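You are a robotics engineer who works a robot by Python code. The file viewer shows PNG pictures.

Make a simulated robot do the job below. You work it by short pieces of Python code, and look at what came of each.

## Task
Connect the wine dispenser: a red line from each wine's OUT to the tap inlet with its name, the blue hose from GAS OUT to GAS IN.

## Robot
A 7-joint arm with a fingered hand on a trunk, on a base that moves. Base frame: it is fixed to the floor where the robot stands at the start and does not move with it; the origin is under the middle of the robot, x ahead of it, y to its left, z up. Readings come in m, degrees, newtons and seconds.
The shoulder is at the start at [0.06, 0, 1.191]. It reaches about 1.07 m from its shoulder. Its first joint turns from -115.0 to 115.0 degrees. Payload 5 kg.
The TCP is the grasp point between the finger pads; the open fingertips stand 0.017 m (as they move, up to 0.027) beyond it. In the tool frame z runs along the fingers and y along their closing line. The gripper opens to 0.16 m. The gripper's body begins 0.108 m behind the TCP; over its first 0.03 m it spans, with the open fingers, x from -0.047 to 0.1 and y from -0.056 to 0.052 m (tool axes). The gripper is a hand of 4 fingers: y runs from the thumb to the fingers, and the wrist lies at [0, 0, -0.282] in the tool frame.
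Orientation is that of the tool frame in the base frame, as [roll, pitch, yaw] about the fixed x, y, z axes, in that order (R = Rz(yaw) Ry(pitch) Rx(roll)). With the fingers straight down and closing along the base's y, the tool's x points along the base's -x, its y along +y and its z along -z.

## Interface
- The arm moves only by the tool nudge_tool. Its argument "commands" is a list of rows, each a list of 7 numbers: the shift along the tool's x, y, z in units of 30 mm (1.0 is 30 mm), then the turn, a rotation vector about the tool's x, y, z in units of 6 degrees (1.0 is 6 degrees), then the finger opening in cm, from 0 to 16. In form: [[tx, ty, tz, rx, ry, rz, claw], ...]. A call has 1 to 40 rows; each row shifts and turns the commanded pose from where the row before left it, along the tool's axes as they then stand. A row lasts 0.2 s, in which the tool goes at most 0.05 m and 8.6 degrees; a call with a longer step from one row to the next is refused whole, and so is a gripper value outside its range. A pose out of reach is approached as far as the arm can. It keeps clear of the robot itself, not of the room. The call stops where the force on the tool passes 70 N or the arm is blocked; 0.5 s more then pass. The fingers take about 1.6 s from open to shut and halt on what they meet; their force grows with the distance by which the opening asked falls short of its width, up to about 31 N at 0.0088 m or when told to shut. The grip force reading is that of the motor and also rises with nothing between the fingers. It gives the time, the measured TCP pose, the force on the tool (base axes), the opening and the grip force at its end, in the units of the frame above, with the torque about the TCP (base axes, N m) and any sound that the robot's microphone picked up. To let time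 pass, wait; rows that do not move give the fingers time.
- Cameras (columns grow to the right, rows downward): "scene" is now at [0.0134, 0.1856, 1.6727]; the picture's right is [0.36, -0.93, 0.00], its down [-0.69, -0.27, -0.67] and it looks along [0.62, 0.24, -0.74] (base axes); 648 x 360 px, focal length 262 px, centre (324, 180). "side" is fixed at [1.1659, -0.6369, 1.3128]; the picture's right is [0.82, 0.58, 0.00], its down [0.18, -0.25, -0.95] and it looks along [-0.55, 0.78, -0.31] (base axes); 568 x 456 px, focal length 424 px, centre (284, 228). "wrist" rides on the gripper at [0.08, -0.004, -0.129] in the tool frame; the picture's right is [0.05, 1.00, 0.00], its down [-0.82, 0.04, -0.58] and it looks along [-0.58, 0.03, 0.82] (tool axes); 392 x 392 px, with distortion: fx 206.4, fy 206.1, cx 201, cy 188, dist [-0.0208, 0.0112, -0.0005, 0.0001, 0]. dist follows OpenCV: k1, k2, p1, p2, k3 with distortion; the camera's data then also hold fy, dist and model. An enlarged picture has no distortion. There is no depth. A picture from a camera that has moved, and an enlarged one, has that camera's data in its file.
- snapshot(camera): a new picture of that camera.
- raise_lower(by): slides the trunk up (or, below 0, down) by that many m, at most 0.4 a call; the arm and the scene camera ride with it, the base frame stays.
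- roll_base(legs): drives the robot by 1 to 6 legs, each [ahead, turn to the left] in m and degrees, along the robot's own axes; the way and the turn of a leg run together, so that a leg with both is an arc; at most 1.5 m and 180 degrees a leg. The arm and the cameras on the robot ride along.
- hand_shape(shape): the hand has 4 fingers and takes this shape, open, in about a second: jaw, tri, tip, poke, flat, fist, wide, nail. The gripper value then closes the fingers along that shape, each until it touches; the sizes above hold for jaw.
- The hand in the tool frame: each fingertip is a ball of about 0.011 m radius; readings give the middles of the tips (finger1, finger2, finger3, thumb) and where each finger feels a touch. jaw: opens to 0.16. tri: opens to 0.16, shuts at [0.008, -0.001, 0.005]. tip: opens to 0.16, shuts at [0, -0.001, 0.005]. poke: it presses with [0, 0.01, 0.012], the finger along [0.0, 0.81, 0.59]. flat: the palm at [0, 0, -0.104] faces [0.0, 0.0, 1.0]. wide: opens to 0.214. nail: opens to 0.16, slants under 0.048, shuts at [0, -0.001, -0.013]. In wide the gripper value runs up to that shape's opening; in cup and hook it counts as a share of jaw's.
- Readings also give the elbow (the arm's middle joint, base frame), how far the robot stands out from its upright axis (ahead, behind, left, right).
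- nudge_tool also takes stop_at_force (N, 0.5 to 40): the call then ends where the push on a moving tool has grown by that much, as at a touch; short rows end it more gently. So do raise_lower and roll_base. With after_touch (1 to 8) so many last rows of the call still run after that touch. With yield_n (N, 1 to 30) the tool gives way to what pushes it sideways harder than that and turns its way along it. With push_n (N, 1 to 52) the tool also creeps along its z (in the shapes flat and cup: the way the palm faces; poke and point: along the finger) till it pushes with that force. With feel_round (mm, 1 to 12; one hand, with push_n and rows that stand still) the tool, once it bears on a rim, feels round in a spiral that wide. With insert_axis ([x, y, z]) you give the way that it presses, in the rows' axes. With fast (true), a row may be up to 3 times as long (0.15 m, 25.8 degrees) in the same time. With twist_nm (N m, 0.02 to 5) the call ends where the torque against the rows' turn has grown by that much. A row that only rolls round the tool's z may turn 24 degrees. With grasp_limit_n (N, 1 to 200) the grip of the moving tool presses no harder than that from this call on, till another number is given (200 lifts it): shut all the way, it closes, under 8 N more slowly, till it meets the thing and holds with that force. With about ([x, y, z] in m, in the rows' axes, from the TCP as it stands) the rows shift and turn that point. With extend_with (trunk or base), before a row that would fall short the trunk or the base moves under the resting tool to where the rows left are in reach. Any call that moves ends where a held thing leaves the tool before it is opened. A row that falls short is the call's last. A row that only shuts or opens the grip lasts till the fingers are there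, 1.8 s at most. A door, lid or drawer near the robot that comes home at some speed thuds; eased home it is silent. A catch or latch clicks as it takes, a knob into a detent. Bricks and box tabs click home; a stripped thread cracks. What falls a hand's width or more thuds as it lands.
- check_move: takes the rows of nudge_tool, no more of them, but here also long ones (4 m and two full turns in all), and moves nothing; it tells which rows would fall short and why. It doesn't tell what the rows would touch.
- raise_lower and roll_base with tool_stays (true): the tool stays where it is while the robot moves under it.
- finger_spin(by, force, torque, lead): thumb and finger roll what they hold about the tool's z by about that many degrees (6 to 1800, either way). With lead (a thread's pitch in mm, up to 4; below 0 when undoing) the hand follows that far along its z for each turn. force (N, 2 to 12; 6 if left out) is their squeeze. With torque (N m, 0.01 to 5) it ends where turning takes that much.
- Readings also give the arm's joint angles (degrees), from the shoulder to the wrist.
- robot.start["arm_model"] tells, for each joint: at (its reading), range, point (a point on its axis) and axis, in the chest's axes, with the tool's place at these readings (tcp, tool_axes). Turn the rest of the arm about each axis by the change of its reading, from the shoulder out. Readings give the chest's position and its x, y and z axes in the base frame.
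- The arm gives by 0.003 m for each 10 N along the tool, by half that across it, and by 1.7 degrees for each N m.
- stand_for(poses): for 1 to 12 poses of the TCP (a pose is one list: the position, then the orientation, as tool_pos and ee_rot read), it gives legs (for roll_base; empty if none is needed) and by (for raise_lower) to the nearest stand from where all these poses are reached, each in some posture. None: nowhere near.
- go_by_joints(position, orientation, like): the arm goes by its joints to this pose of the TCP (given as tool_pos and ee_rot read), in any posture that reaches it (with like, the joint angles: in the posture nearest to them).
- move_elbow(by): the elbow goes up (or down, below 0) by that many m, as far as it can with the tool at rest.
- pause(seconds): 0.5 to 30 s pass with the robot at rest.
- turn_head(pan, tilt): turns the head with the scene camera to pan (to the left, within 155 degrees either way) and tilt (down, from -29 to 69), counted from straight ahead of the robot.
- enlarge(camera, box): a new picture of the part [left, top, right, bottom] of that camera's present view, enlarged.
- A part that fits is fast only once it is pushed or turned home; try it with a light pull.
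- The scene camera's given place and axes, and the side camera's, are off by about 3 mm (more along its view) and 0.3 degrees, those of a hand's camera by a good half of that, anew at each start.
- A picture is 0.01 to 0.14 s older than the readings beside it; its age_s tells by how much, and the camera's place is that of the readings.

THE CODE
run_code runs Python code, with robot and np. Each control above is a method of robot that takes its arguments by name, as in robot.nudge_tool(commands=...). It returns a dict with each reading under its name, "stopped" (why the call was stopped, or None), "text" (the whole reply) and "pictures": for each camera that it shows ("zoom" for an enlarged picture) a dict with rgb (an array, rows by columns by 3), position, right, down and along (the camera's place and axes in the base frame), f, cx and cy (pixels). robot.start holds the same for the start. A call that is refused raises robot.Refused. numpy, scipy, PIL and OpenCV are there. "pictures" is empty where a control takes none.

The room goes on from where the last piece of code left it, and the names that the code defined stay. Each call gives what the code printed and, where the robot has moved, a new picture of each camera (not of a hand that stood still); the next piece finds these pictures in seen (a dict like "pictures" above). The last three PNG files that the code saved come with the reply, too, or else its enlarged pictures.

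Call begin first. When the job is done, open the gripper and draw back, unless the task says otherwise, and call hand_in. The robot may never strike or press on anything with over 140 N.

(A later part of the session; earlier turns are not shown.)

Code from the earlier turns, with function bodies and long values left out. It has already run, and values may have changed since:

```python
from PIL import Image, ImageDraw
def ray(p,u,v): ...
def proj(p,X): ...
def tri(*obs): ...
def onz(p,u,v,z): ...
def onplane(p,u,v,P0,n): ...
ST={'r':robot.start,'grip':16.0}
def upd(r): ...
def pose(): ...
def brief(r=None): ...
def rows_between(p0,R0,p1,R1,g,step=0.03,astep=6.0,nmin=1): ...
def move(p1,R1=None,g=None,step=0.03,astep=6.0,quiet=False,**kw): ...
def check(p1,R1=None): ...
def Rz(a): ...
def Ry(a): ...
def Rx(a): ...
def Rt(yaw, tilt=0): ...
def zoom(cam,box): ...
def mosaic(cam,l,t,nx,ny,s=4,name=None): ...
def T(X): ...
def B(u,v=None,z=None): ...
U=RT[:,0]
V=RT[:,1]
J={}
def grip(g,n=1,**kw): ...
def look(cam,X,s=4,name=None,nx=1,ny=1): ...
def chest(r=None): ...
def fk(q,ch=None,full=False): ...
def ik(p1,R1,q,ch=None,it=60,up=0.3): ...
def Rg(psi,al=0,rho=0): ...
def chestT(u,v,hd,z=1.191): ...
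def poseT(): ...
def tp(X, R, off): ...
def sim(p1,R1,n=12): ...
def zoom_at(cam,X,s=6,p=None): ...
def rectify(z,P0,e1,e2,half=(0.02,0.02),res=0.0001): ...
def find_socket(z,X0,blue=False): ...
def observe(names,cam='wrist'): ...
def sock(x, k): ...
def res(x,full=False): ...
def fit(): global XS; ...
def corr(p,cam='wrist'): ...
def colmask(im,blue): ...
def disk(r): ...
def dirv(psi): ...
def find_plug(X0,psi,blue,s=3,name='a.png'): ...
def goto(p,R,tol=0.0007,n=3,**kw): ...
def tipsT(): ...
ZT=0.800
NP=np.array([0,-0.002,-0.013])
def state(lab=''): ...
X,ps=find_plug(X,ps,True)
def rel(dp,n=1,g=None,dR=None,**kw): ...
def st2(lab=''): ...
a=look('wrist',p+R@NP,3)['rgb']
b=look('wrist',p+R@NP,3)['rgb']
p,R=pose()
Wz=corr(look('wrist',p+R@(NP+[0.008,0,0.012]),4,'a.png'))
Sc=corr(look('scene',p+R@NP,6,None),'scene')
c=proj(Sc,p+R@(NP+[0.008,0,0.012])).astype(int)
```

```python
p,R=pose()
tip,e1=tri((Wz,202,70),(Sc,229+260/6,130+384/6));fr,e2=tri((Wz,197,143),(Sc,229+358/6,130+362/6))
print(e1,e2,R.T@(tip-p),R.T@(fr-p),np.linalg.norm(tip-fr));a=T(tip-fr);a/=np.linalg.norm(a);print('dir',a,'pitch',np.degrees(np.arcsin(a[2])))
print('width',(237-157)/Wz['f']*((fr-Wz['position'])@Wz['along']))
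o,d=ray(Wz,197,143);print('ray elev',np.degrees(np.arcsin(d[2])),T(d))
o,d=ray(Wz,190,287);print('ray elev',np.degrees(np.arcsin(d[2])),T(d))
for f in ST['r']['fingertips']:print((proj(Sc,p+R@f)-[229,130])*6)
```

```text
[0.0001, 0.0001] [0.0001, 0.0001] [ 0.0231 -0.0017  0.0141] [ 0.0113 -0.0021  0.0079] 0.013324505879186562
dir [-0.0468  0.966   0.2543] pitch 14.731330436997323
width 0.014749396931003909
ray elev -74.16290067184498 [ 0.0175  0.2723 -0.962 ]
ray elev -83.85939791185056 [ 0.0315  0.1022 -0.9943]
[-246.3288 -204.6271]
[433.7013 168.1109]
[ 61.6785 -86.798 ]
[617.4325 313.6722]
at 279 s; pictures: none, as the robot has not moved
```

```python
def handpic(s=4):
    return zoom('wrist',[201-196/s,168-196/s,201+196/s,168+196/s])
a=handpic()['rgb']
r=upd(robot.raise_lower(by=0.15));brief();b=handpic()['rgb']
r=move(B(0.66,-0.02,1.04),Rg(80,45,0),step=0.02)
r=upd(robot.raise_lower(by=0.14));brief();c=handpic()['rgb'];st2()
Image.fromarray(np.hstack([a,b,c])).save('a.png')
```

```text
{'stopped': None, 'tool_pos': [0.6443, 0.2141, 0.9952], 'ee_rot': [178.0, -42.3, 114.7], 'ft_force': [-0.8, -0.7, -0.7], 'wrist_torque': [0.03, 0.03, -0.03], 'opening': 0.0042, 'gripper_force': 13.9, 'joint angles': [46.6, 71.2, 11.0, 40.5, -23.6, 123.1, -90.6], 'elbow': [0.3563, 0.1801, 1.3102]}
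err mm [-1.2 -0.2  1.1] deg 0.2
{'stopped': None, 'tool_pos': [0.63, 0.1936, 1.0411], 'ee_rot': [-179.8, -45.0, 98.8], 'ft_force': [0.1, -0.5, -0.4], 'wrist_torque': [0.02, -0.01, 0.01], 'opening': 0.0034, 'gripper_force': 14.2, 'joint angles': [52.2, 61.4, 10.5, 54.2, -11.7, 114.2, -78.4], 'elbow': [0.3262, 0.1611, 1.3719]}
{'stopped': None, 'tool_pos': [0.6299, 0.1941, 1.1811], 'ee_rot': [-179.9, -45.0, 98.8], 'ft_force': [-0.9, 0.5, -0.1], 'wrist_torque': [0.04, 0.02, 0.02], 'opening': 0.0033, 'gripper_force': 14.0, 'joint angles': [52.4, 61.6, 10.7, 54.2, -11.7, 113.9, -78.2], 'elbow': [0.3223, 0.1595, 1.509]}
 F [-0.9, 0.5, -0.1] op 0.0033 gf 14.0 [[0.0298, 0.0942, 0.004], [-0.0001, 0.0133, -0.0101], [-0.0305, 0.0945, 0.0045], [0.0005, -0.0175, -0.0127]] touch [None, [-0.0025, 0.0065, -0.0007], None, [-0.0005, -0.0088, -0.0008]]
at 285 s; pictures: scene, wrist, side, a.png
```

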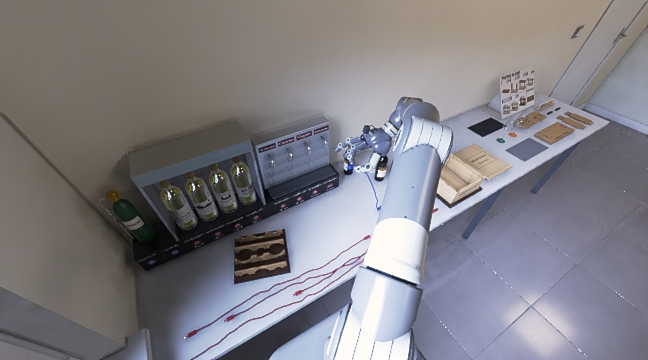

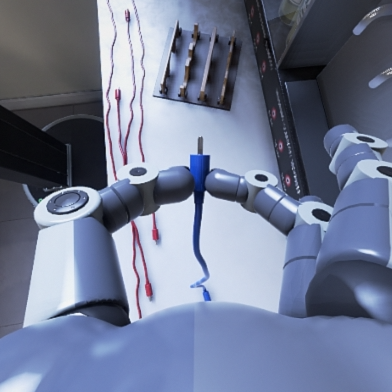

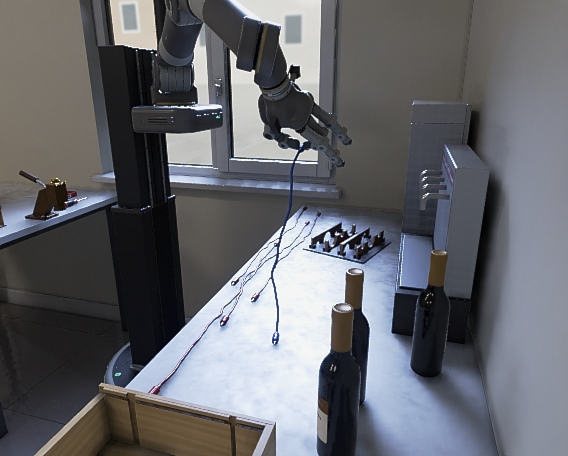

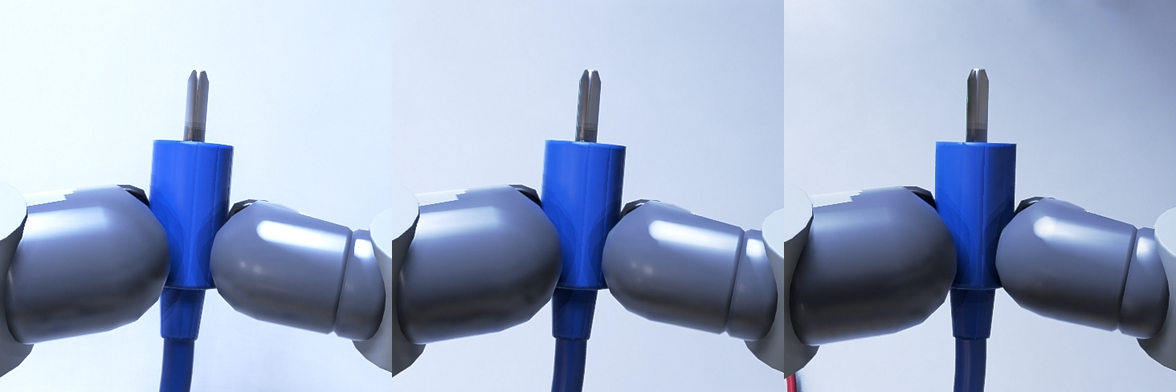

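```python
r=move(B(0.68,0.0,1.38),Rg(70,50,0),step=0.025,quiet=True)
t=B(0.78,0.69,1.38);sim(t,Rg(0,45));
r=move(B(0.72,0.33,1.38),Rg(35,48,0),step=0.02,astep=3,quiet=True);brief()
r=move(t,Rg(0,45,0),step=0.02,astep=3)
r=upd(robot.turn_head(pan=15,tilt=50))
r=upd(robot.pause(seconds=1.5))
Image.fromarray(handpic()['rgb']).save('a.png');st2()
```

```text
sim [-52.  26. -16.  88. -46.  41. 142.] 0.0 0.0
{'stopped': None, 'tool_pos': [0.5741, 0.545, 1.3813], 'ee_rot': [-179.1, -48.1, 53.1], 'ft_force': [0.2, 0.0, -0.5], 'wrist_torque': [0.01, 0.0, 0.03], 'opening': 0.0035, 'gripper_force': 14.1, 'joint angles': [27.2, 5.4, 12.6, 116.5, 47.4, 47.2, -13.9], 'elbow': [0.0975, 0.346, 1.7462]}
err mm [ 1.8 -0.6 -3. ] deg 0.42
{'stopped': None, 'tool_pos': [0.5178, 0.904, 1.377], 'ee_rot': [179.8, -45.3, 19.2], 'ft_force': [-0.2, -1.0, -0.2], 'wrist_torque': [0.02, 0.01, 0.05], 'opening': 0.0035, 'gripper_force': 14.3, 'joint angles': [-49.4, 25.6, -13.1, 88.2, -48.7, 41.4, 143.2], 'elbow': [0.1077, 0.5353, 1.6927]}
 F [-0.09, 0.03, -0.48] op 0.0035 gf 14.3 [[0.0303, 0.0953, 0.0045], [0.0003, 0.0118, -0.011], [-0.0305, 0.0945, 0.0045], [0.0004, -0.0178, -0.0129]] touch [None, [-0.001, 0.0053, -0.0007], None, [-0.0018, -0.0086, -0.0013]]
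at 299 s; pictures: scene, wrist, side, a.png
```

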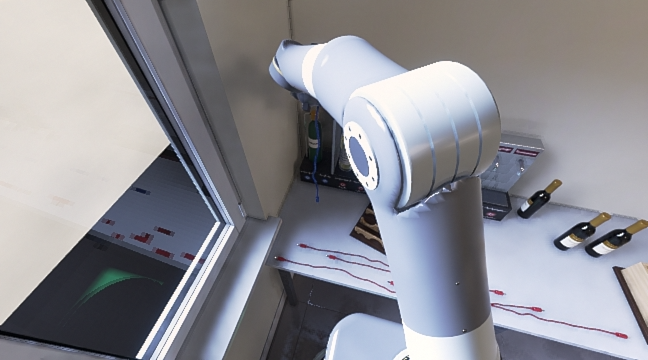

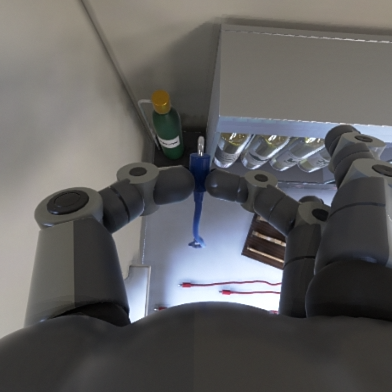

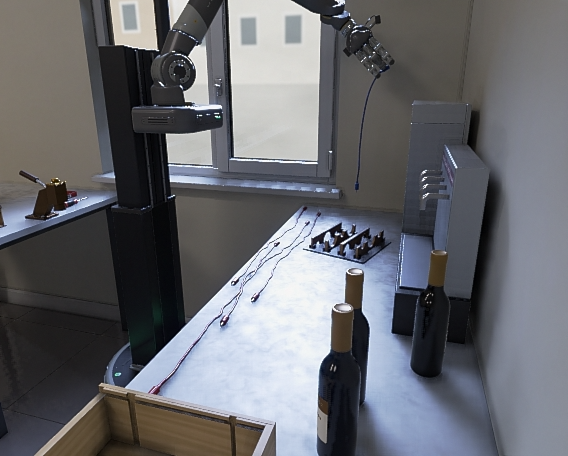

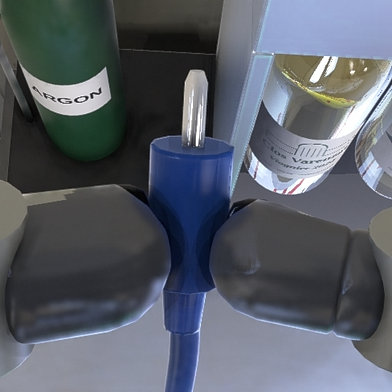

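```python
R0=Rg(0,45,0)
r=move(B(0.80,0.67,1.30),R0,step=0.015,quiet=True)
r=upd(robot.raise_lower(by=-0.2,tool_stays=True));brief()
r=upd(robot.pause(seconds=1.0))
for w in [(0.795,0.67,1.275),(0.75,0.67,1.25),(0.66,0.67,1.17)]:
    r=move(B(*w),R0,step=0.012,quiet=True);print(r['joint angles'])
Image.fromarray(zoom('wrist',[100,120,300,320])['rgb']).save('a.png')
Sd=look('side',B(0.7,0.68,0.9),4,'b.png')
```

```text
err mm [-24.   13.6  78. ] deg 0.42
{'stopped': 'stopped in row 1: the held thing left the tool; the commanded pose is now the measured one', 'tool_pos': [0.5174, 0.9057, 1.378], 'ee_rot': [179.8, -45.3, 19.2], 'ft_force': [0.4, 0.1, -0.2], 'wrist_torque': [0.0, 0.0, 0.02], 'opening': 0.0001, 'gripper_force': 30.5, 'joint angles': [-49.4, 25.6, -13.1, 88.2, -48.6, 41.4, 143.2], 'elbow': [0.1077, 0.5353, 1.6927]}
{'stopped': None, 'tool_pos': [0.5181, 0.9054, 1.377], 'ee_rot': [179.8, -45.3, 19.2], 'ft_force': [0.0, 0.1, -0.7], 'wrist_torque': [0.07, -0.01, 0.04], 'opening': 0.0001, 'gripper_force': 31.5, 'joint angles': [-45.7, 23.3, -9.5, 61.9, -45.2, 70.2, 114.1], 'elbow': [0.1102, 0.5192, 1.5004]}
[-44.8, 22.1, -10.5, 78.8, -44.0, 52.4, 126.8]
[-49.4, 17.6, -11.7, 88.5, -47.9, 49.9, 135.6]
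[-59.2, 11.6, -13.3, 109.0, -62.4, 43.8, 160.8]
at 312 s; pictures: scene, wrist, side, a.png, b.png
```

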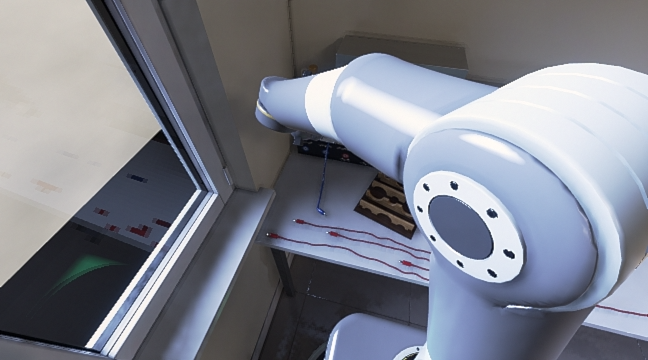

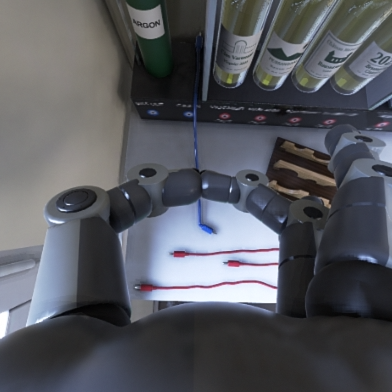

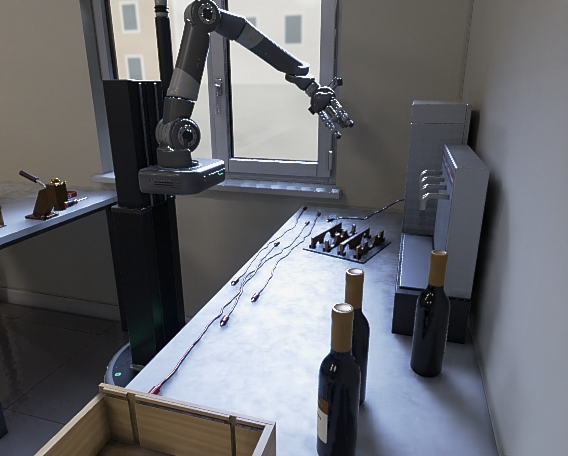

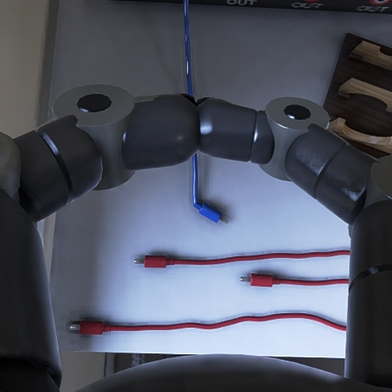

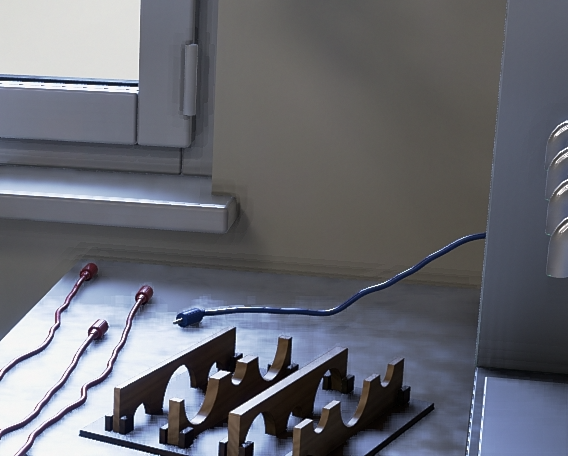

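```python
r=grip(2.4)
W1=mosaic('wrist',110,0,2,2,4,'a.png')
W2=look('wrist',B(0.97,0.69,0.905),6,'b.png')
W3=look('wrist',B(0.62,0.66,0.807),6,'c.png')
```

```text
at 313 s; pictures: scene, wrist, side, a.png, b.png, c.png
```

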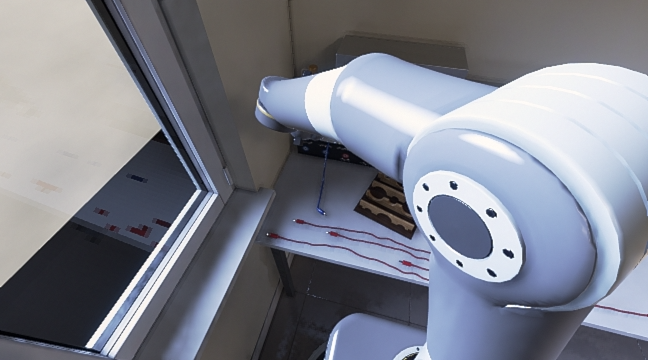

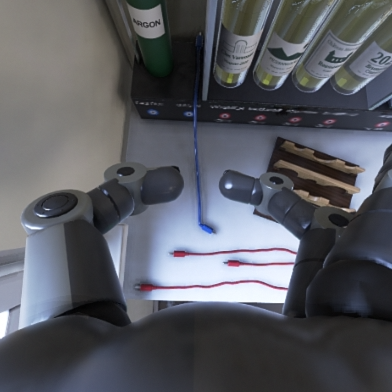

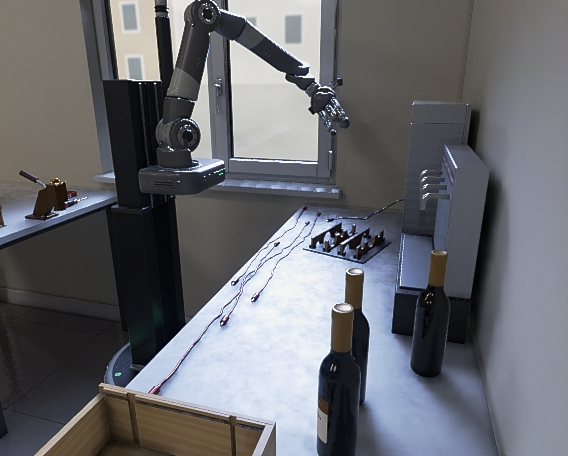

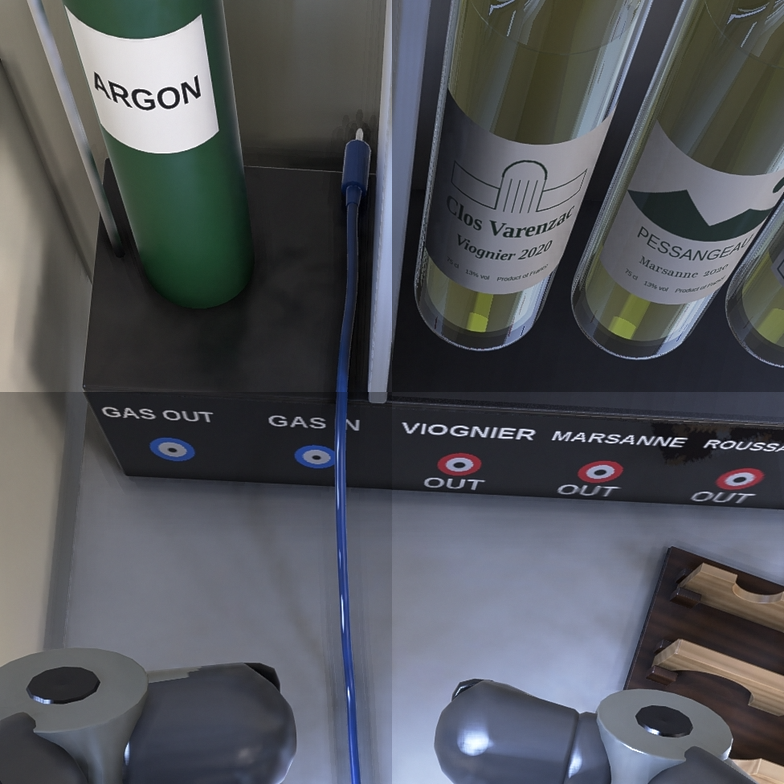

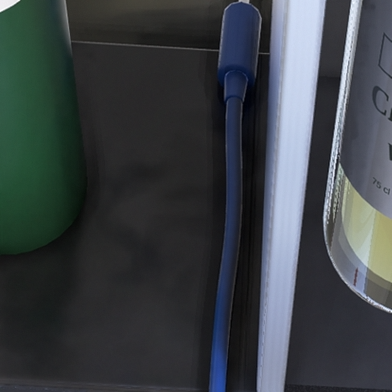

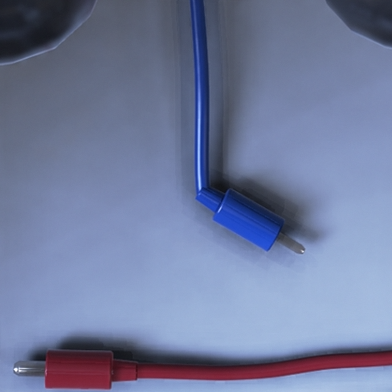

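```python
class Stop(Exception):pass
def mv(p,R=None,**kw):
    kw.setdefault('quiet',True);r=move(p,R,**kw)
    if r['stopped']:raise Stop(r['stopped'])
    p0,R0=pose()
    if np.linalg.norm(p0-p)>0.012:brief();raise Stop('fell short')
    return r
def trunk(z,stay=True):
    while abs(z-ST['r']['chest position'][2])>0.01:
        r=upd(robot.raise_lower(by=float(np.clip(z-ST['r']['chest position'][2],-0.4,0.4)),tool_stays=stay))
        if r['stopped']:brief();raise Stop(r['stopped'])
mv(B(0.72,0.45,1.08),Rg(0,20));print(ST['r']['joint angles'])
mv(B(0.74,0.15,1.0),Rg(0,20));print(ST['r']['joint angles'])
trunk(0.82);brief()
Rp=Rg(-90,45,-1);t=tp(B(0.552,-0.068,0.86),Rp,NP)
mv(B(0.65,0.0,0.95),Rg(-45,30));print(ST['r']['joint angles'])
sim(t,Rp);check(t,Rp)
```

```text
[-22.5, 17.3, -9.1, 104.9, -14.9, 44.7, 94.3]
[15.2, 27.3, -4.4, 103.2, 7.3, 36.6, 48.3]
{'stopped': None, 'tool_pos': [0.6513, 0.3822, 1.0006], 'ee_rot': [179.9, -20.1, 18.9], 'ft_force': [-0.3, 1.4, -0.5], 'wrist_torque': [0.04, -0.01, 0.01], 'opening': 0.0233, 'gripper_force': 0.0, 'joint angles': [12.6, 17.2, -8.5, 66.0, -18.2, 93.3, 40.8], 'elbow': [0.1745, 0.3628, 1.1765]}
[11.4, 6.1, -18.4, 91.2, -24.0, 63.5, 90.6]
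sim [  4.   9. -24. 110. -64.  58. 166.] 0.0 0.0
every row is in reach
fingertips at the last pose, as now bent (base frame): [[0.43, 0.053, 0.881], [0.522, 0.105, 0.859], [0.417, 0.094, 0.838], [0.566, 0.121, 0.861]]
at 326 s; pictures: scene, wrist, side
```

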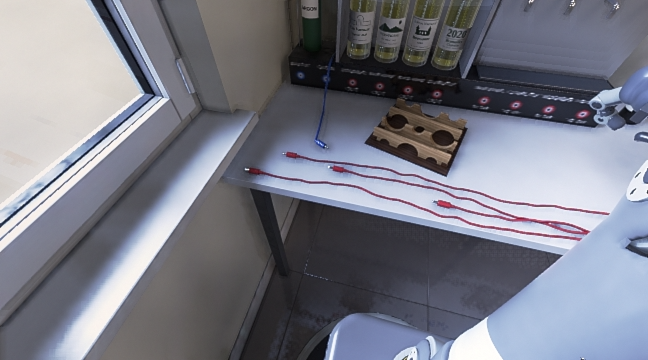

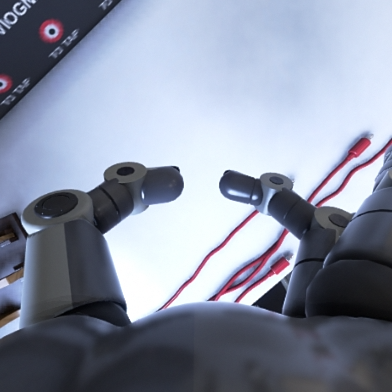

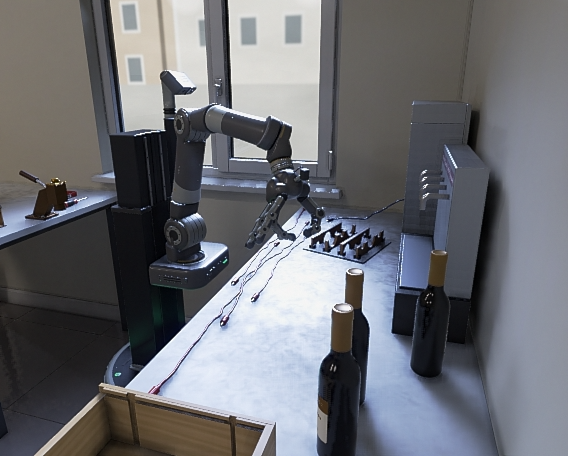

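```python
mv(t,Rp,g=2.8);brief()
r=upd(robot.turn_head(pan=-35,tilt=40))
X,ps=find_plug(B(0.55,-0.07,0.8085),-90,False)
W=corr(robot.snapshot(camera='wrist')['pictures']['wrist'])
Sd=look('side',X+[0,0,0.02],5,'b.png')
```

```text
{'stopped': None, 'tool_pos': [0.5457, 0.103, 0.8491], 'ee_rot': [-178.7, -45.2, -71.9], 'ft_force': [0.8, 0.0, -0.4], 'wrist_torque': [0.02, 0.02, -0.01], 'opening': 0.0265, 'gripper_force': 0.1, 'joint angles': [4.1, 8.7, -23.9, 109.7, -64.6, 57.6, 166.4], 'elbow': [0.1185, 0.3623, 1.1962]}
plug [ 0.5499 -0.067   0.8085] psi -90.5 w 13.6 len 26.8
at 329 s; pictures: scene, wrist, side, a.png, b.png
```

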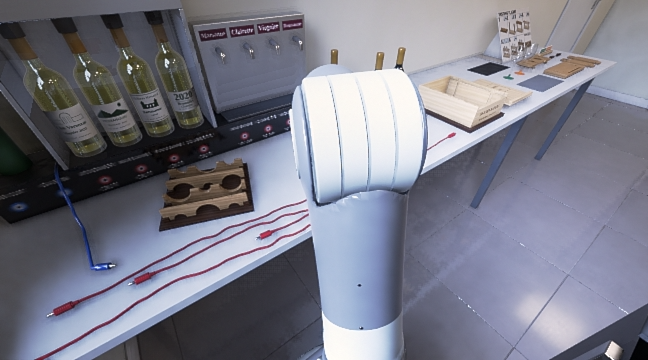

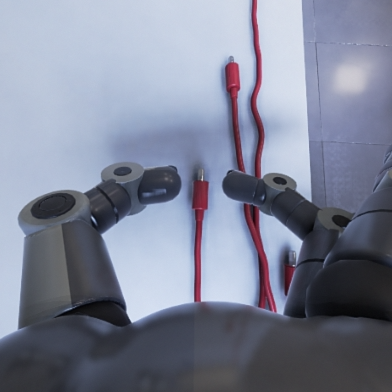

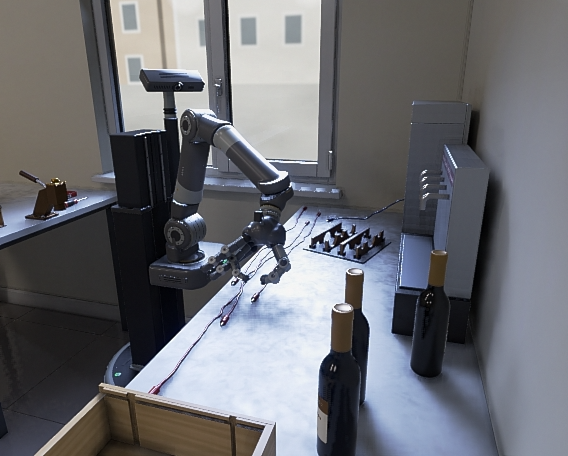

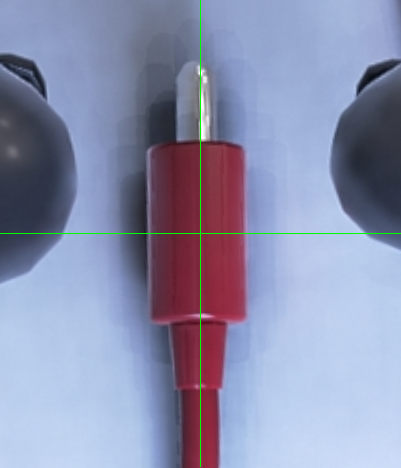

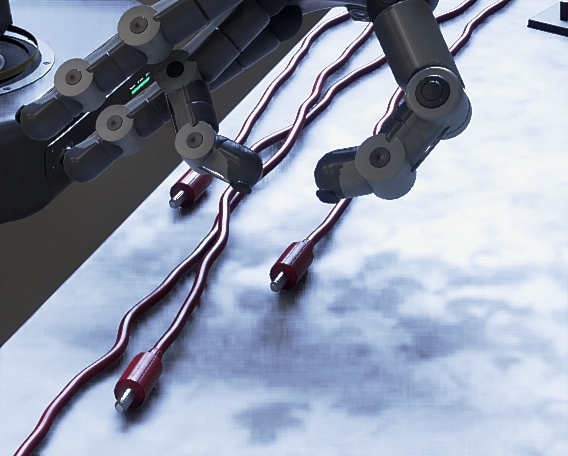

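```python
def colmask(im,blue):
    f=im.astype(float)+8
    if blue: m=(f[...,2]/f[...,0]>1.75)&(f[...,2]-f[...,0]>30)
    else: m=(f[...,0]/f[...,1]>1.3)&(f[...,0]-f[...,1]>14)
    return m.astype('u1')
X,ps=find_plug(B(0.55,-0.067,0.8072),-90,False)
BACK=0.005;Rp=Rg(ps,45,-0.5);G=X-BACK*dirv(ps)
r=goto(tp([G[0],G[1],0.822],Rp,NP),Rp,step=0.008,g=2.4)
X,ps=find_plug(X,ps,False);G=X-BACK*dirv(ps);Rp=Rg(ps,45,-0.5)
r=goto(tp([G[0],G[1],0.817],Rp,NP),Rp,step=0.004,n=2);state()
r=rel([0,0,-0.010],10,stop_at_force=4);r=upd(robot.pause(seconds=0.5));state();print(r['wrist_torque'])
print(tipsT(),T(G))
W=look('wrist',X,3,'a.png');Sd=look('side',X+[0,0,0.01],6,'b.png')
```

```text
plug [ 0.55   -0.0671  0.8072] psi -90.0 w 14.2 len 27.6
goto err [ 0.3  0.  -1.2] 0.36 [3.7, 10.9, -23.9, 113.1, -65.8, 54.0, 172.2] [-0.5, -0.7, 0.3]
plug [ 0.5488 -0.0682  0.8072] psi -89.9 w 14.3 len 28.0
goto err [-0.3 -0.2  0.7] 0.27 [-3.4, 11.8, -32.0, 113.5, -63.8, 52.2, 172.0] [-0.1, -0.6, 1.1]
 F [-0.1, -0.6, 1.1] op 0.0237 gf 0.0 z [39.  16.9 -1.8 18.2] tips [-0.0003, 0.0224, -0.0123] [-0.0005, -0.0248, -0.0141] touch [None, None, [-0.0355, 0.1067, -0.0238], None]
STOP stopped in row 5: the force on the tool changed by as much as was asked; the commanded pose now lies on the row's line, as far along as the tool got
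 F [-4.06, 0.18, 4.22] op 0.0236 gf 0.0 z [39.2 16.1 -2.1 16.9] tips [-0.0003, 0.0224, -0.0123] [-0.0005, -0.0248, -0.0141] touch [None, None, [-0.0356, 0.1046, -0.0231], None]
[0.04, 0.47, 0.02]
[[ 0.4219 -0.0821  0.8392]
 [ 0.5232 -0.0622  0.8161]
 [ 0.4201 -0.0394  0.7979]
 [ 0.5704 -0.0607  0.8169]] [ 0.5487 -0.0632  0.8072]
at 337 s; pictures: scene, wrist, side, a.png, b.png
```

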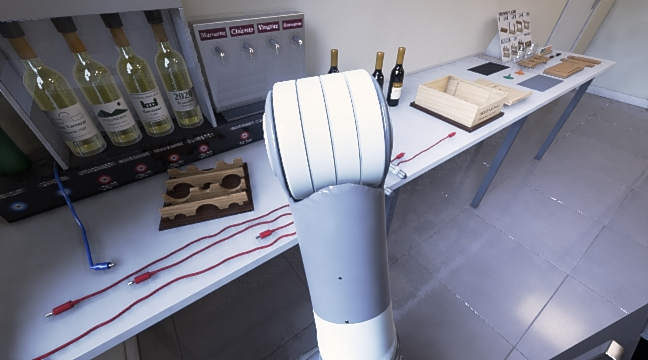

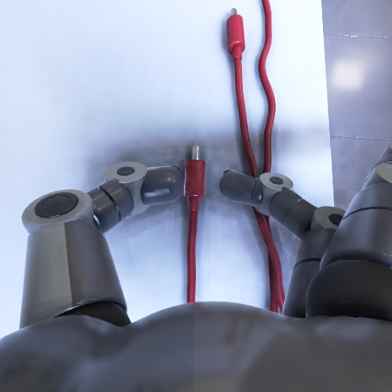

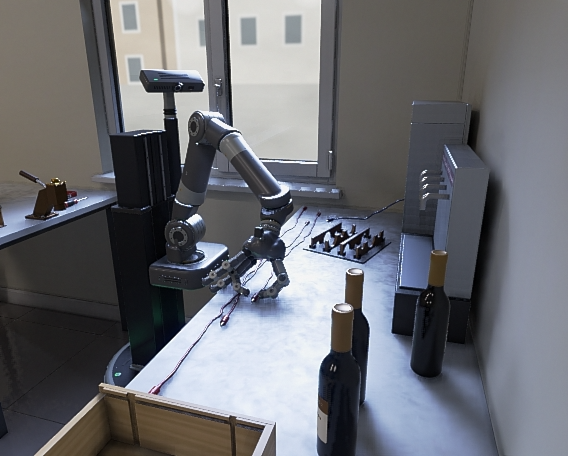

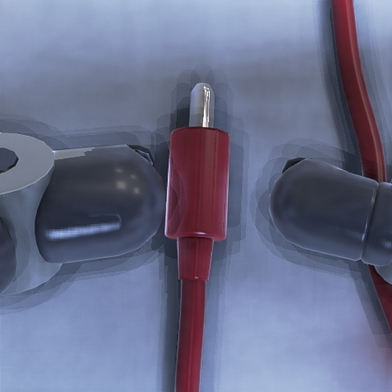

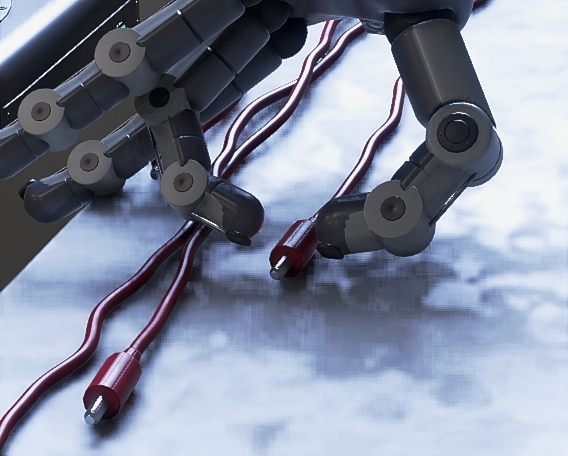

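```python
rel(0.002*U,1)
for i in range(7):
    r=rel([0,0,-0.0012],1);r=upd(robot.pause(seconds=0.5));state(i)
    t=r.get('touch')
    if (t and t[1] and t[3]) or r['mean force'][2]>13:break
print(tipsT(),T(G),r['wrist_torque'],r['ee_rot'])
W=look('wrist',X,3,'a.png');Sd=look('side',X+[0,0,0.01],6,'b.png')
```

```text
0 F [0.08, -0.46, 0.65] op 0.0236 gf 0.0 z [36.5 14.6 -0.1 16. ] tips [-0.0003, 0.0224, -0.0123] [-0.0005, -0.0248, -0.0141] touch [None, None, [-0.0373, 0.1028, -0.0358], None]
1 F [0.07, -0.33, 2.19] op 0.0243 gf 0.0 z [35.6 12.4 -0.8 14.4] tips [-0.0009, 0.0234, -0.0117] [-0.0005, -0.0248, -0.0141] touch [None, None, [-0.0382, 0.1014, -0.038], None]
2 F [-0.64, -0.22, 4.81] op 0.0238 gf 0.0 z [35.4 12.3 -1.  13.7] tips [-0.0005, 0.0218, -0.012] [-0.0005, -0.0248, -0.0141] touch [None, None, [-0.0375, 0.1008, -0.0382], [-0.0075, -0.0163, -0.0018]]
3 F [-0.61, 0.81, 6.35] op 0.0252 gf 0.0 z [35.5 12.7 -1.7 13.8] tips [-0.0005, 0.0228, -0.0124] [-0.0005, -0.0248, -0.0141] touch [None, None, [-0.0379, 0.1007, -0.0372], [-0.0086, -0.0161, -0.0024]]
4 F [-1.38, 0.06, 8.17] op 0.0238 gf 0.0 z [35.4 12.2 -1.8 13.7] tips [0.0001, 0.0232, -0.0112] [-0.0005, -0.0248, -0.0141] touch [None, None, [-0.0385, 0.1012, -0.0371], [-0.0068, -0.0158, -0.0024]]
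5 F [-0.69, -0.66, 11.04] op 0.0244 gf 0.2 z [35.3 12.8 -1.  13.6] tips [0.0002, 0.0235, -0.0121] [-0.0005, -0.0248, -0.0141] touch [None, None, [-0.0379, 0.1011, -0.0364], [-0.007, -0.0154, -0.0018]]
6 F [0.49, -1.11, 13.4] op 0.0244 gf 0.0 z [35.2 12.3 -1.1 13.5] tips [0.0, 0.0231, -0.0117] [-0.0005, -0.0248, -0.0141] touch [None, None, [-0.0371, 0.1013, -0.0366], [-0.0069, -0.0155, -0.0017]]
[[ 0.4242 -0.0828  0.8352]
 [ 0.5248 -0.0631  0.8123]
 [ 0.4167 -0.0353  0.7989]
 [ 0.5727 -0.0608  0.8135]] [ 0.5487 -0.0632  0.8072] [0.16, 0.56, 0.06] [179.8, -44.5, -70.7]
at 346 s; pictures: scene, wrist, side, a.png, b.png
```

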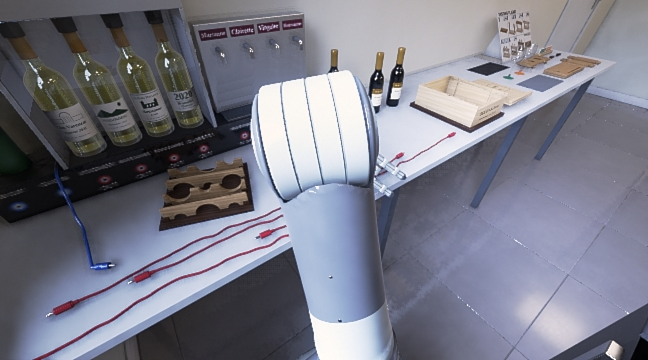

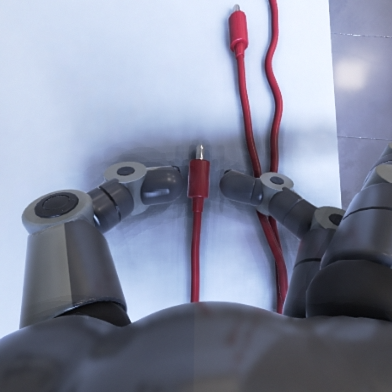

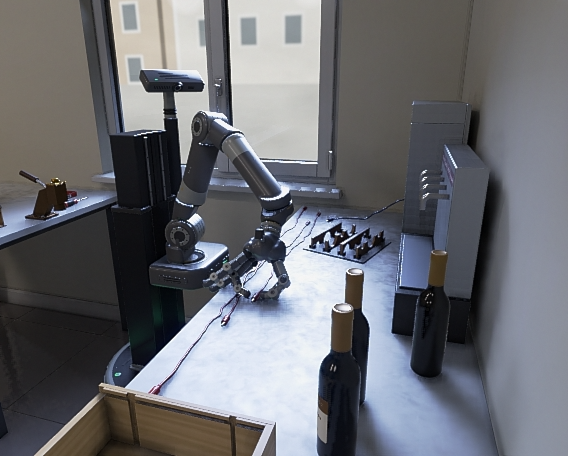

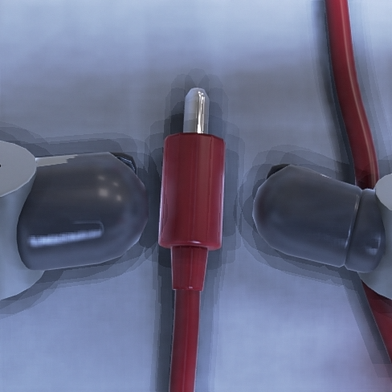

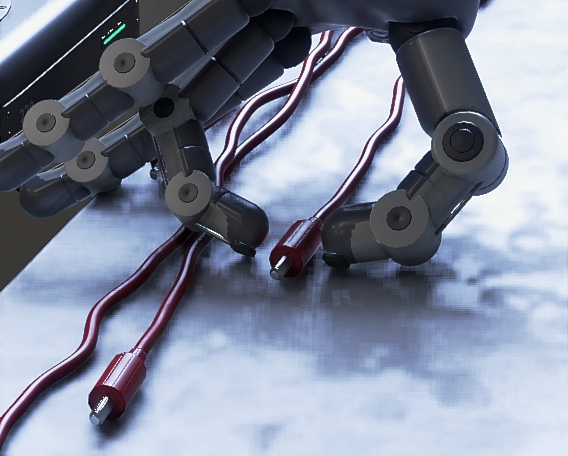

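```python
def ang():
    r=ST['r'];t=r.get('touch');f=np.array(r['fingertips'])
    if not t or not t[1] or not t[3]:return 'no touch',t
    out=[]
    for i in (1,3):
        d=np.array(t[i])-f[i];out.append((np.round(d*1000,1).tolist(),round(float(np.degrees(np.arctan2(np.hypot(d[0],d[2]),abs(d[1])))))))
    return out
def log(lab):
    r=ST['r'];print(lab,'t',r['time_s'],'op',r['opening'],'gf',r['gripper_force'],'F',r['ft_force'],np.round((tipsT()[[1,3],2]-ZT)*1000,1),ang())
r=rel([0,0,0.003],2)
r=grip(0,grasp_limit_n=5);log('shut')
ims=[handpic()['rgb']]
r=rel([0,0,0.02],3);log('lift');ims.append(handpic()['rgb'])
for i in range(3):
    r=upd(robot.pause(seconds=1.0));log('wait')
ims.append(handpic()['rgb'])
Image.fromarray(np.hstack(ims)).save('a.png');p,R=pose();Sd=look('side',p,6,'b.png')
```

```text
shut t 348.6 op 0.0082 gf 5.2 F [-6.4, 0.3, 8.4] [11.7 12.1] [([-2.6, -7.5, 3.0], 28), ([-3.3, 10.6, 3.4], 24)]
lift t 349.7 op 0.0081 gf 5.4 F [-3.1, -0.2, 1.0] [30.  31.1] [([-1.6, -7.9, 2.5], 21), ([-1.4, 10.7, 2.4], 15)]
wait t 350.7 op 0.0081 gf 5.2 F [-1.8, -1.1, 1.5] [30.  31.1] [([-2.2, -7.7, 2.7], 24), ([-2.1, 11.5, 2.1], 14)]
wait t 351.7 op 0.0081 gf 5.2 F [-2.7, 0.2, 1.5] [29.9 31. ] [([-1.9, -8.0, 2.0], 19), ([-1.8, 10.8, 2.0], 14)]
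wait t 352.7 op 0.0081 gf 4.7 F [-2.4, -0.6, 0.4] [29.9 31. ] [([-2.2, -8.0, 1.8], 20), ([-1.6, 11.3, 2.5], 15)]
at 353 s; pictures: scene, wrist, side, a.png, b.png
```

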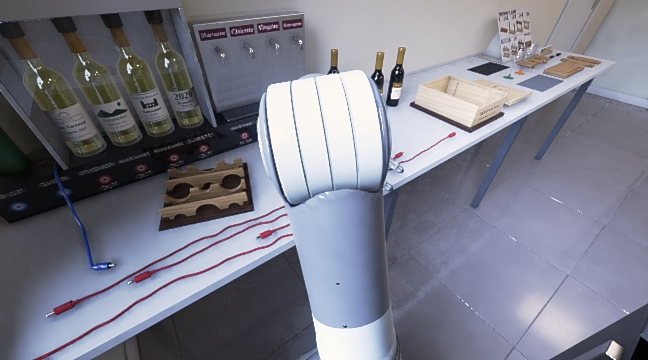

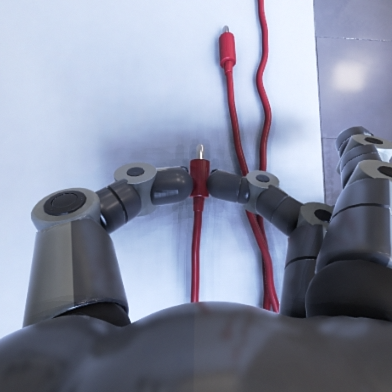

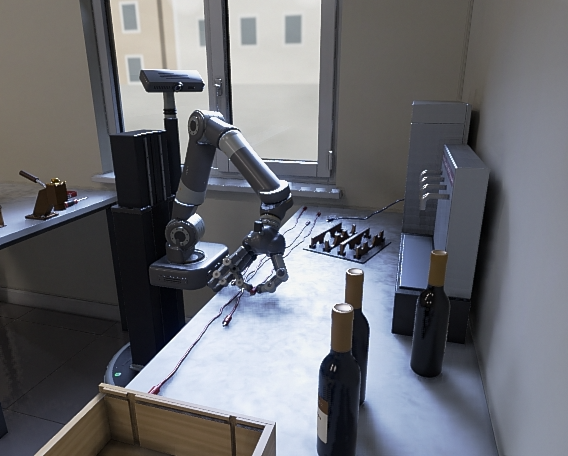

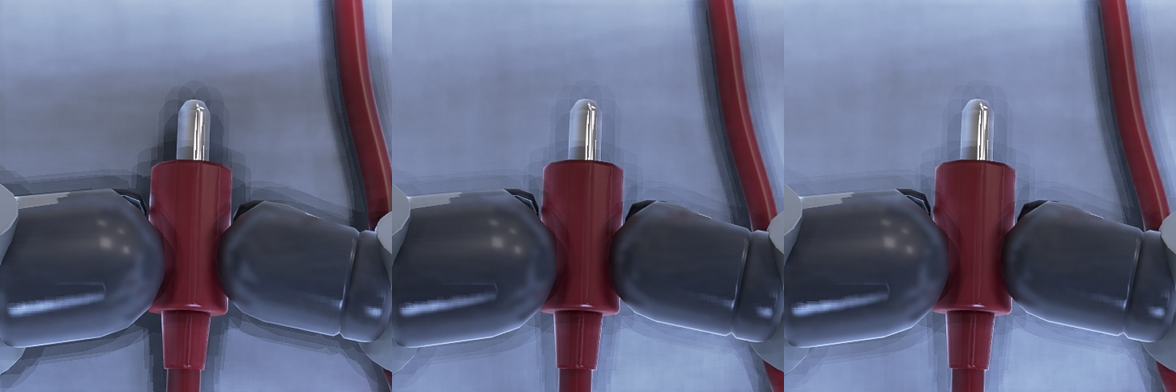

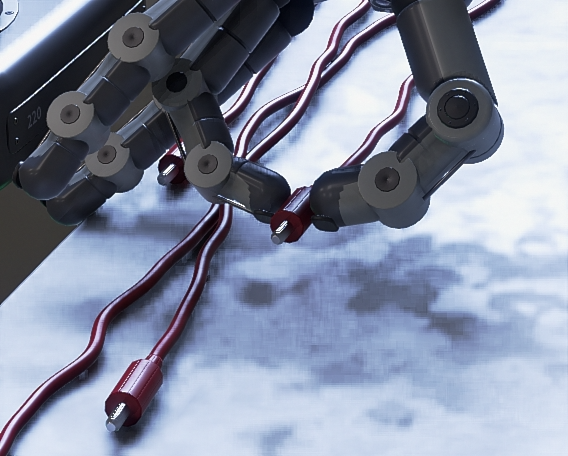

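```python
r=rel([0,0,0.015],3);log('lift');ims=[]
for lim in [10,18]:
    r=grip(0,3,grasp_limit_n=lim);log(lim)
    r=upd(robot.pause(seconds=2.0));log('wait');ims.append(handpic()['rgb'])
r=upd(robot.pause(seconds=3.0));log('wait');ims.append(handpic()['rgb']);print(r['fingertips'])
Image.fromarray(np.hstack(ims)).save('a.png')
```

```text
lift t 353.7 op 0.0082 gf 3.3 F [-0.1, -0.1, 0.3] [43.9 45.2] [([-2.1, -8.1, 2.8], 23), ([-2.4, 11.5, 2.0], 15)]
10 t 354.8 op 0.0077 gf 4.6 F [-0.2, -0.1, -0.5] [43.8 45.5] [([-1.9, -7.8, 2.5], 22), ([-3.4, 8.9, 2.2], 24)]
wait t 356.8 op 0.0076 gf 4.4 F [0.4, 0.0, 0.0] [43.8 45.5] [([-2.2, -7.2, 2.8], 26), ([-2.6, 9.1, 1.9], 19)]
18 t 357.8 op 0.0065 gf 8.0 F [-0.2, -0.2, 0.4] [43.8 45.5] [([-2.0, -7.8, 2.4], 22), ([-1.7, 8.1, 2.8], 22)]
wait t 359.8 op 0.0065 gf 8.5 F [0.2, -0.1, -0.8] [43.8 45.5] [([-1.8, -8.0, 1.6], 17), ([-1.5, 8.5, 3.2], 23)]
wait t 362.8 op 0.0065 gf 8.5 F [0.5, -0.3, -0.1] [43.8 45.5] [([-2.1, -7.8, 2.9], 25), ([-2.5, 8.3, 2.8], 24)]
[[0.0303, 0.0945, 0.0038], [0.0001, 0.0128, -0.0115], [-0.0309, 0.0952, 0.004], [0.0, -0.0173, -0.0136]]
at 363 s; pictures: scene, wrist, side, a.png
```

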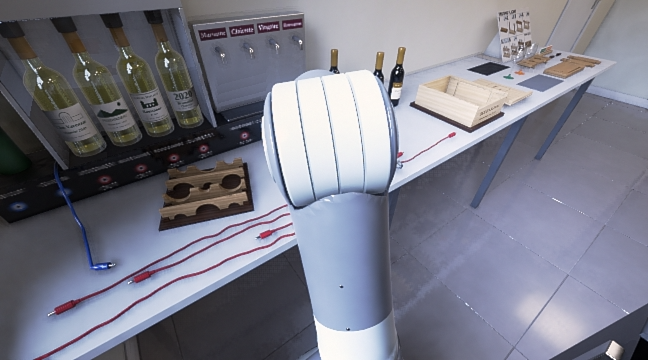

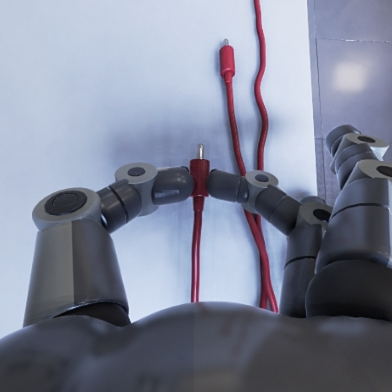

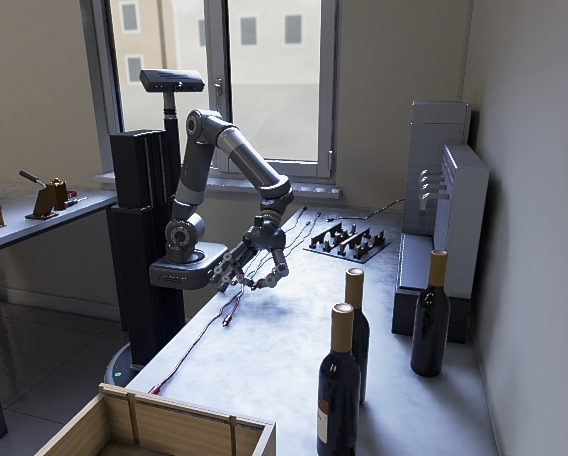

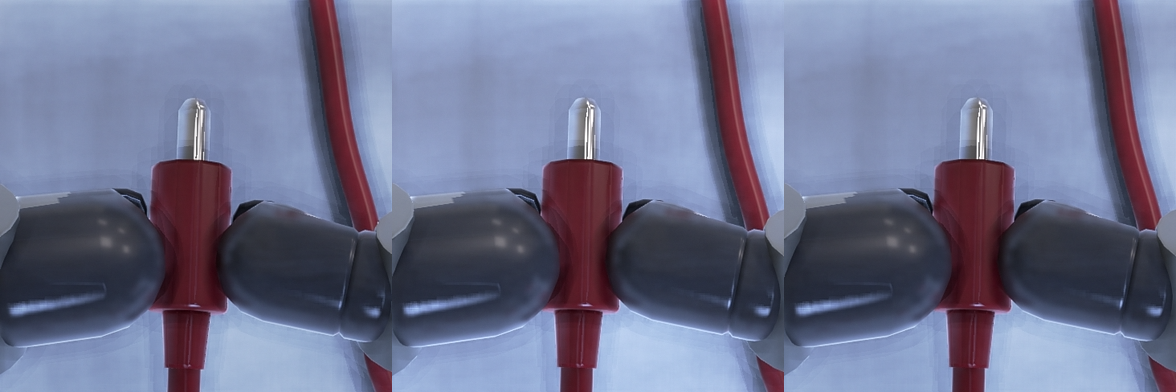

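```python
def axis_t(al):return np.array([np.cos(np.radians(al)),0,np.sin(np.radians(al))])
def tip_from_wrist(z,u,v,al,drop=0.0055):
    p,R=pose();o,d=ray(corr(z),u,v);o=R.T@(o-p);d=R.T@d
    a=axis_t(al);n=np.array([-a[2],0,a[0]]);P0=np.array([0,-0.002,-0.0125])+drop*n
    return o+d*((P0-o)@n)/(d@n)
z=handpic();TIP=tip_from_wrist(z,193,98,44.5);print(TIP,tip_from_wrist(z,191,161,44.5))
mv(B(0.58,-0.03,0.93),Rg(-75,42),step=0.02)
mv(B(0.72,0.12,0.95),Rg(-25,38),step=0.02,astep=4);print(ST['r']['joint angles'])
Ri=Rg(-2,44.5,0)
mv(tp(B(J['MT'])-0.04*U+[0,0,0.03],Ri,TIP),Ri,step=0.02,astep=4);print(ST['r']['joint angles'])
r=goto(tp(B(J['MT'])-0.025*U,Ri,TIP),Ri,step=0.01,n=1);log('at')
r=upd(robot.turn_head(pan=-15,tilt=35))
Wz=look('wrist',B(J['MT'])-0.02*U,3,'a.png');Sd=look('side',B(J['MT'])-0.02*U,6,'b.png');Sc=look('scene',B(J['MT'])-0.02*U,6,'c.png')
```

```text
[ 0.0179 -0.0017  0.0128] [ 0.0093 -0.0016  0.0044]
[-15.8, 2.6, -33.4, 98.4, -18.1, 48.9, 87.5]
[-2.1, 14.6, -18.6, 99.4, 25.4, 29.9, 45.1]
goto err [-0.4 -2.7 -0.2] 0.49 [-1.0, 18.4, -17.3, 98.5, 28.5, 27.4, 44.0] [0.8, -0.6, 0.2]
at t 371.6 op 0.0063 gf 8.4 F [0.8, -0.6, 0.2] [42.5 44. ] [([-0.6, -8.0, 3.1], 22), ([-0.5, 8.2, 5.2], 33)]
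at 373 s; pictures: scene, wrist, side, a.png, b.png, c.png
```

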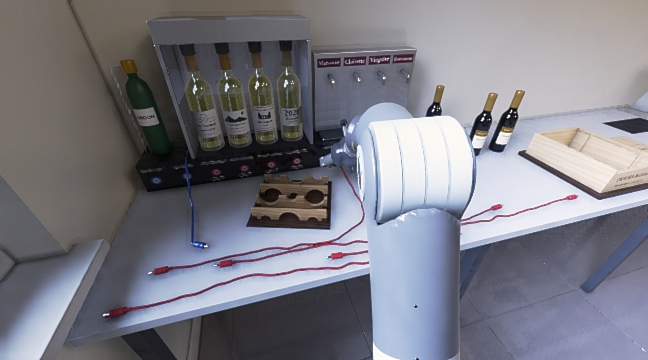

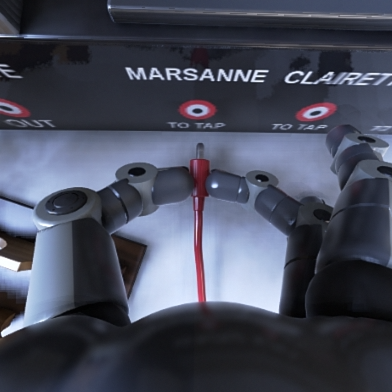

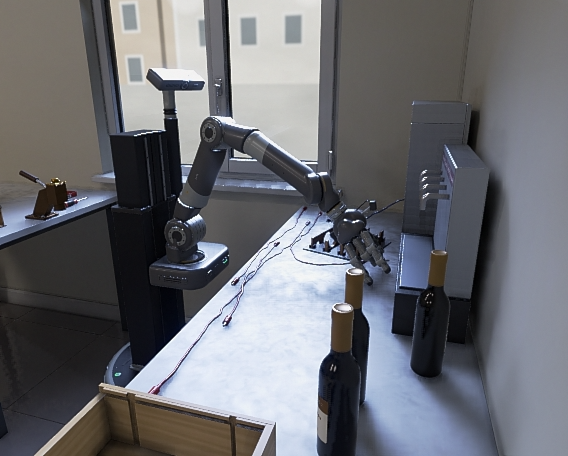

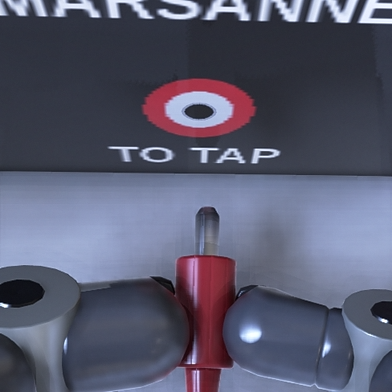

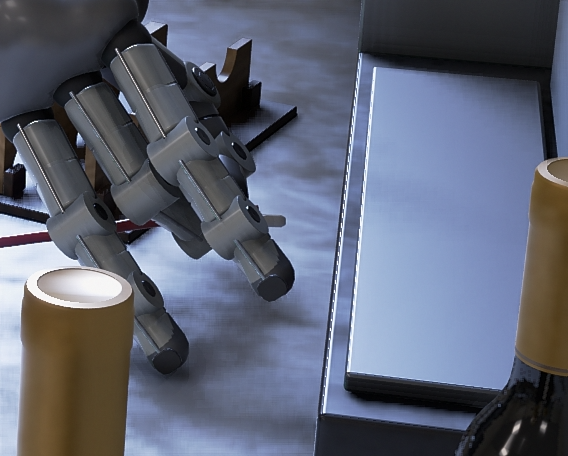

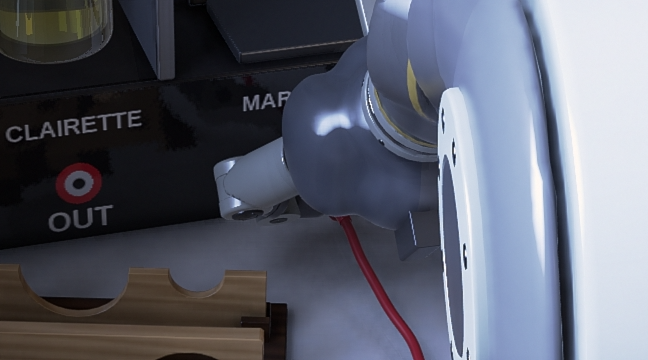

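```python
z6=zoom('wrist',[201-196/6,172-196/6,201+196/6,172+196/6])
Image.fromarray(np.clip((z6['rgb']/255.)**0.7*255,0,255).astype('u1')).resize((784,784),Image.BICUBIC).save('a.png')
Image.fromarray(Sd['rgb'][150:290,190:400]).resize((840,560),Image.BICUBIC).save('b.png')
p,R=pose()
print('pred tip in side',proj(Sd,p+R@TIP),'socket',proj(Sd,B(J['MT'])))
print(T(onplane(Sd,286,221,p+R@TIP,V)),T(p+R@TIP))
for f in ST['r']['fingertips']:print(proj(Sd,p+R@f))
print('plinth corner',T(onplane(Sd,321,414,B(0,J['RT'][1]-0.06,0),V)))
```

```text
pred tip in side [272.5332 229.5795] socket [326.689  232.5101]
[0.8701 0.1938 0.8427] [0.8642 0.1938 0.8374]
[258.0056 280.4521]
[207.0994 223.4069]
[155.2678 351.1508]
[211.8709 197.7628]
plinth corner [ 0.8955 -0.1338  0.9025]
at 373 s; pictures: a.png, b.png
```

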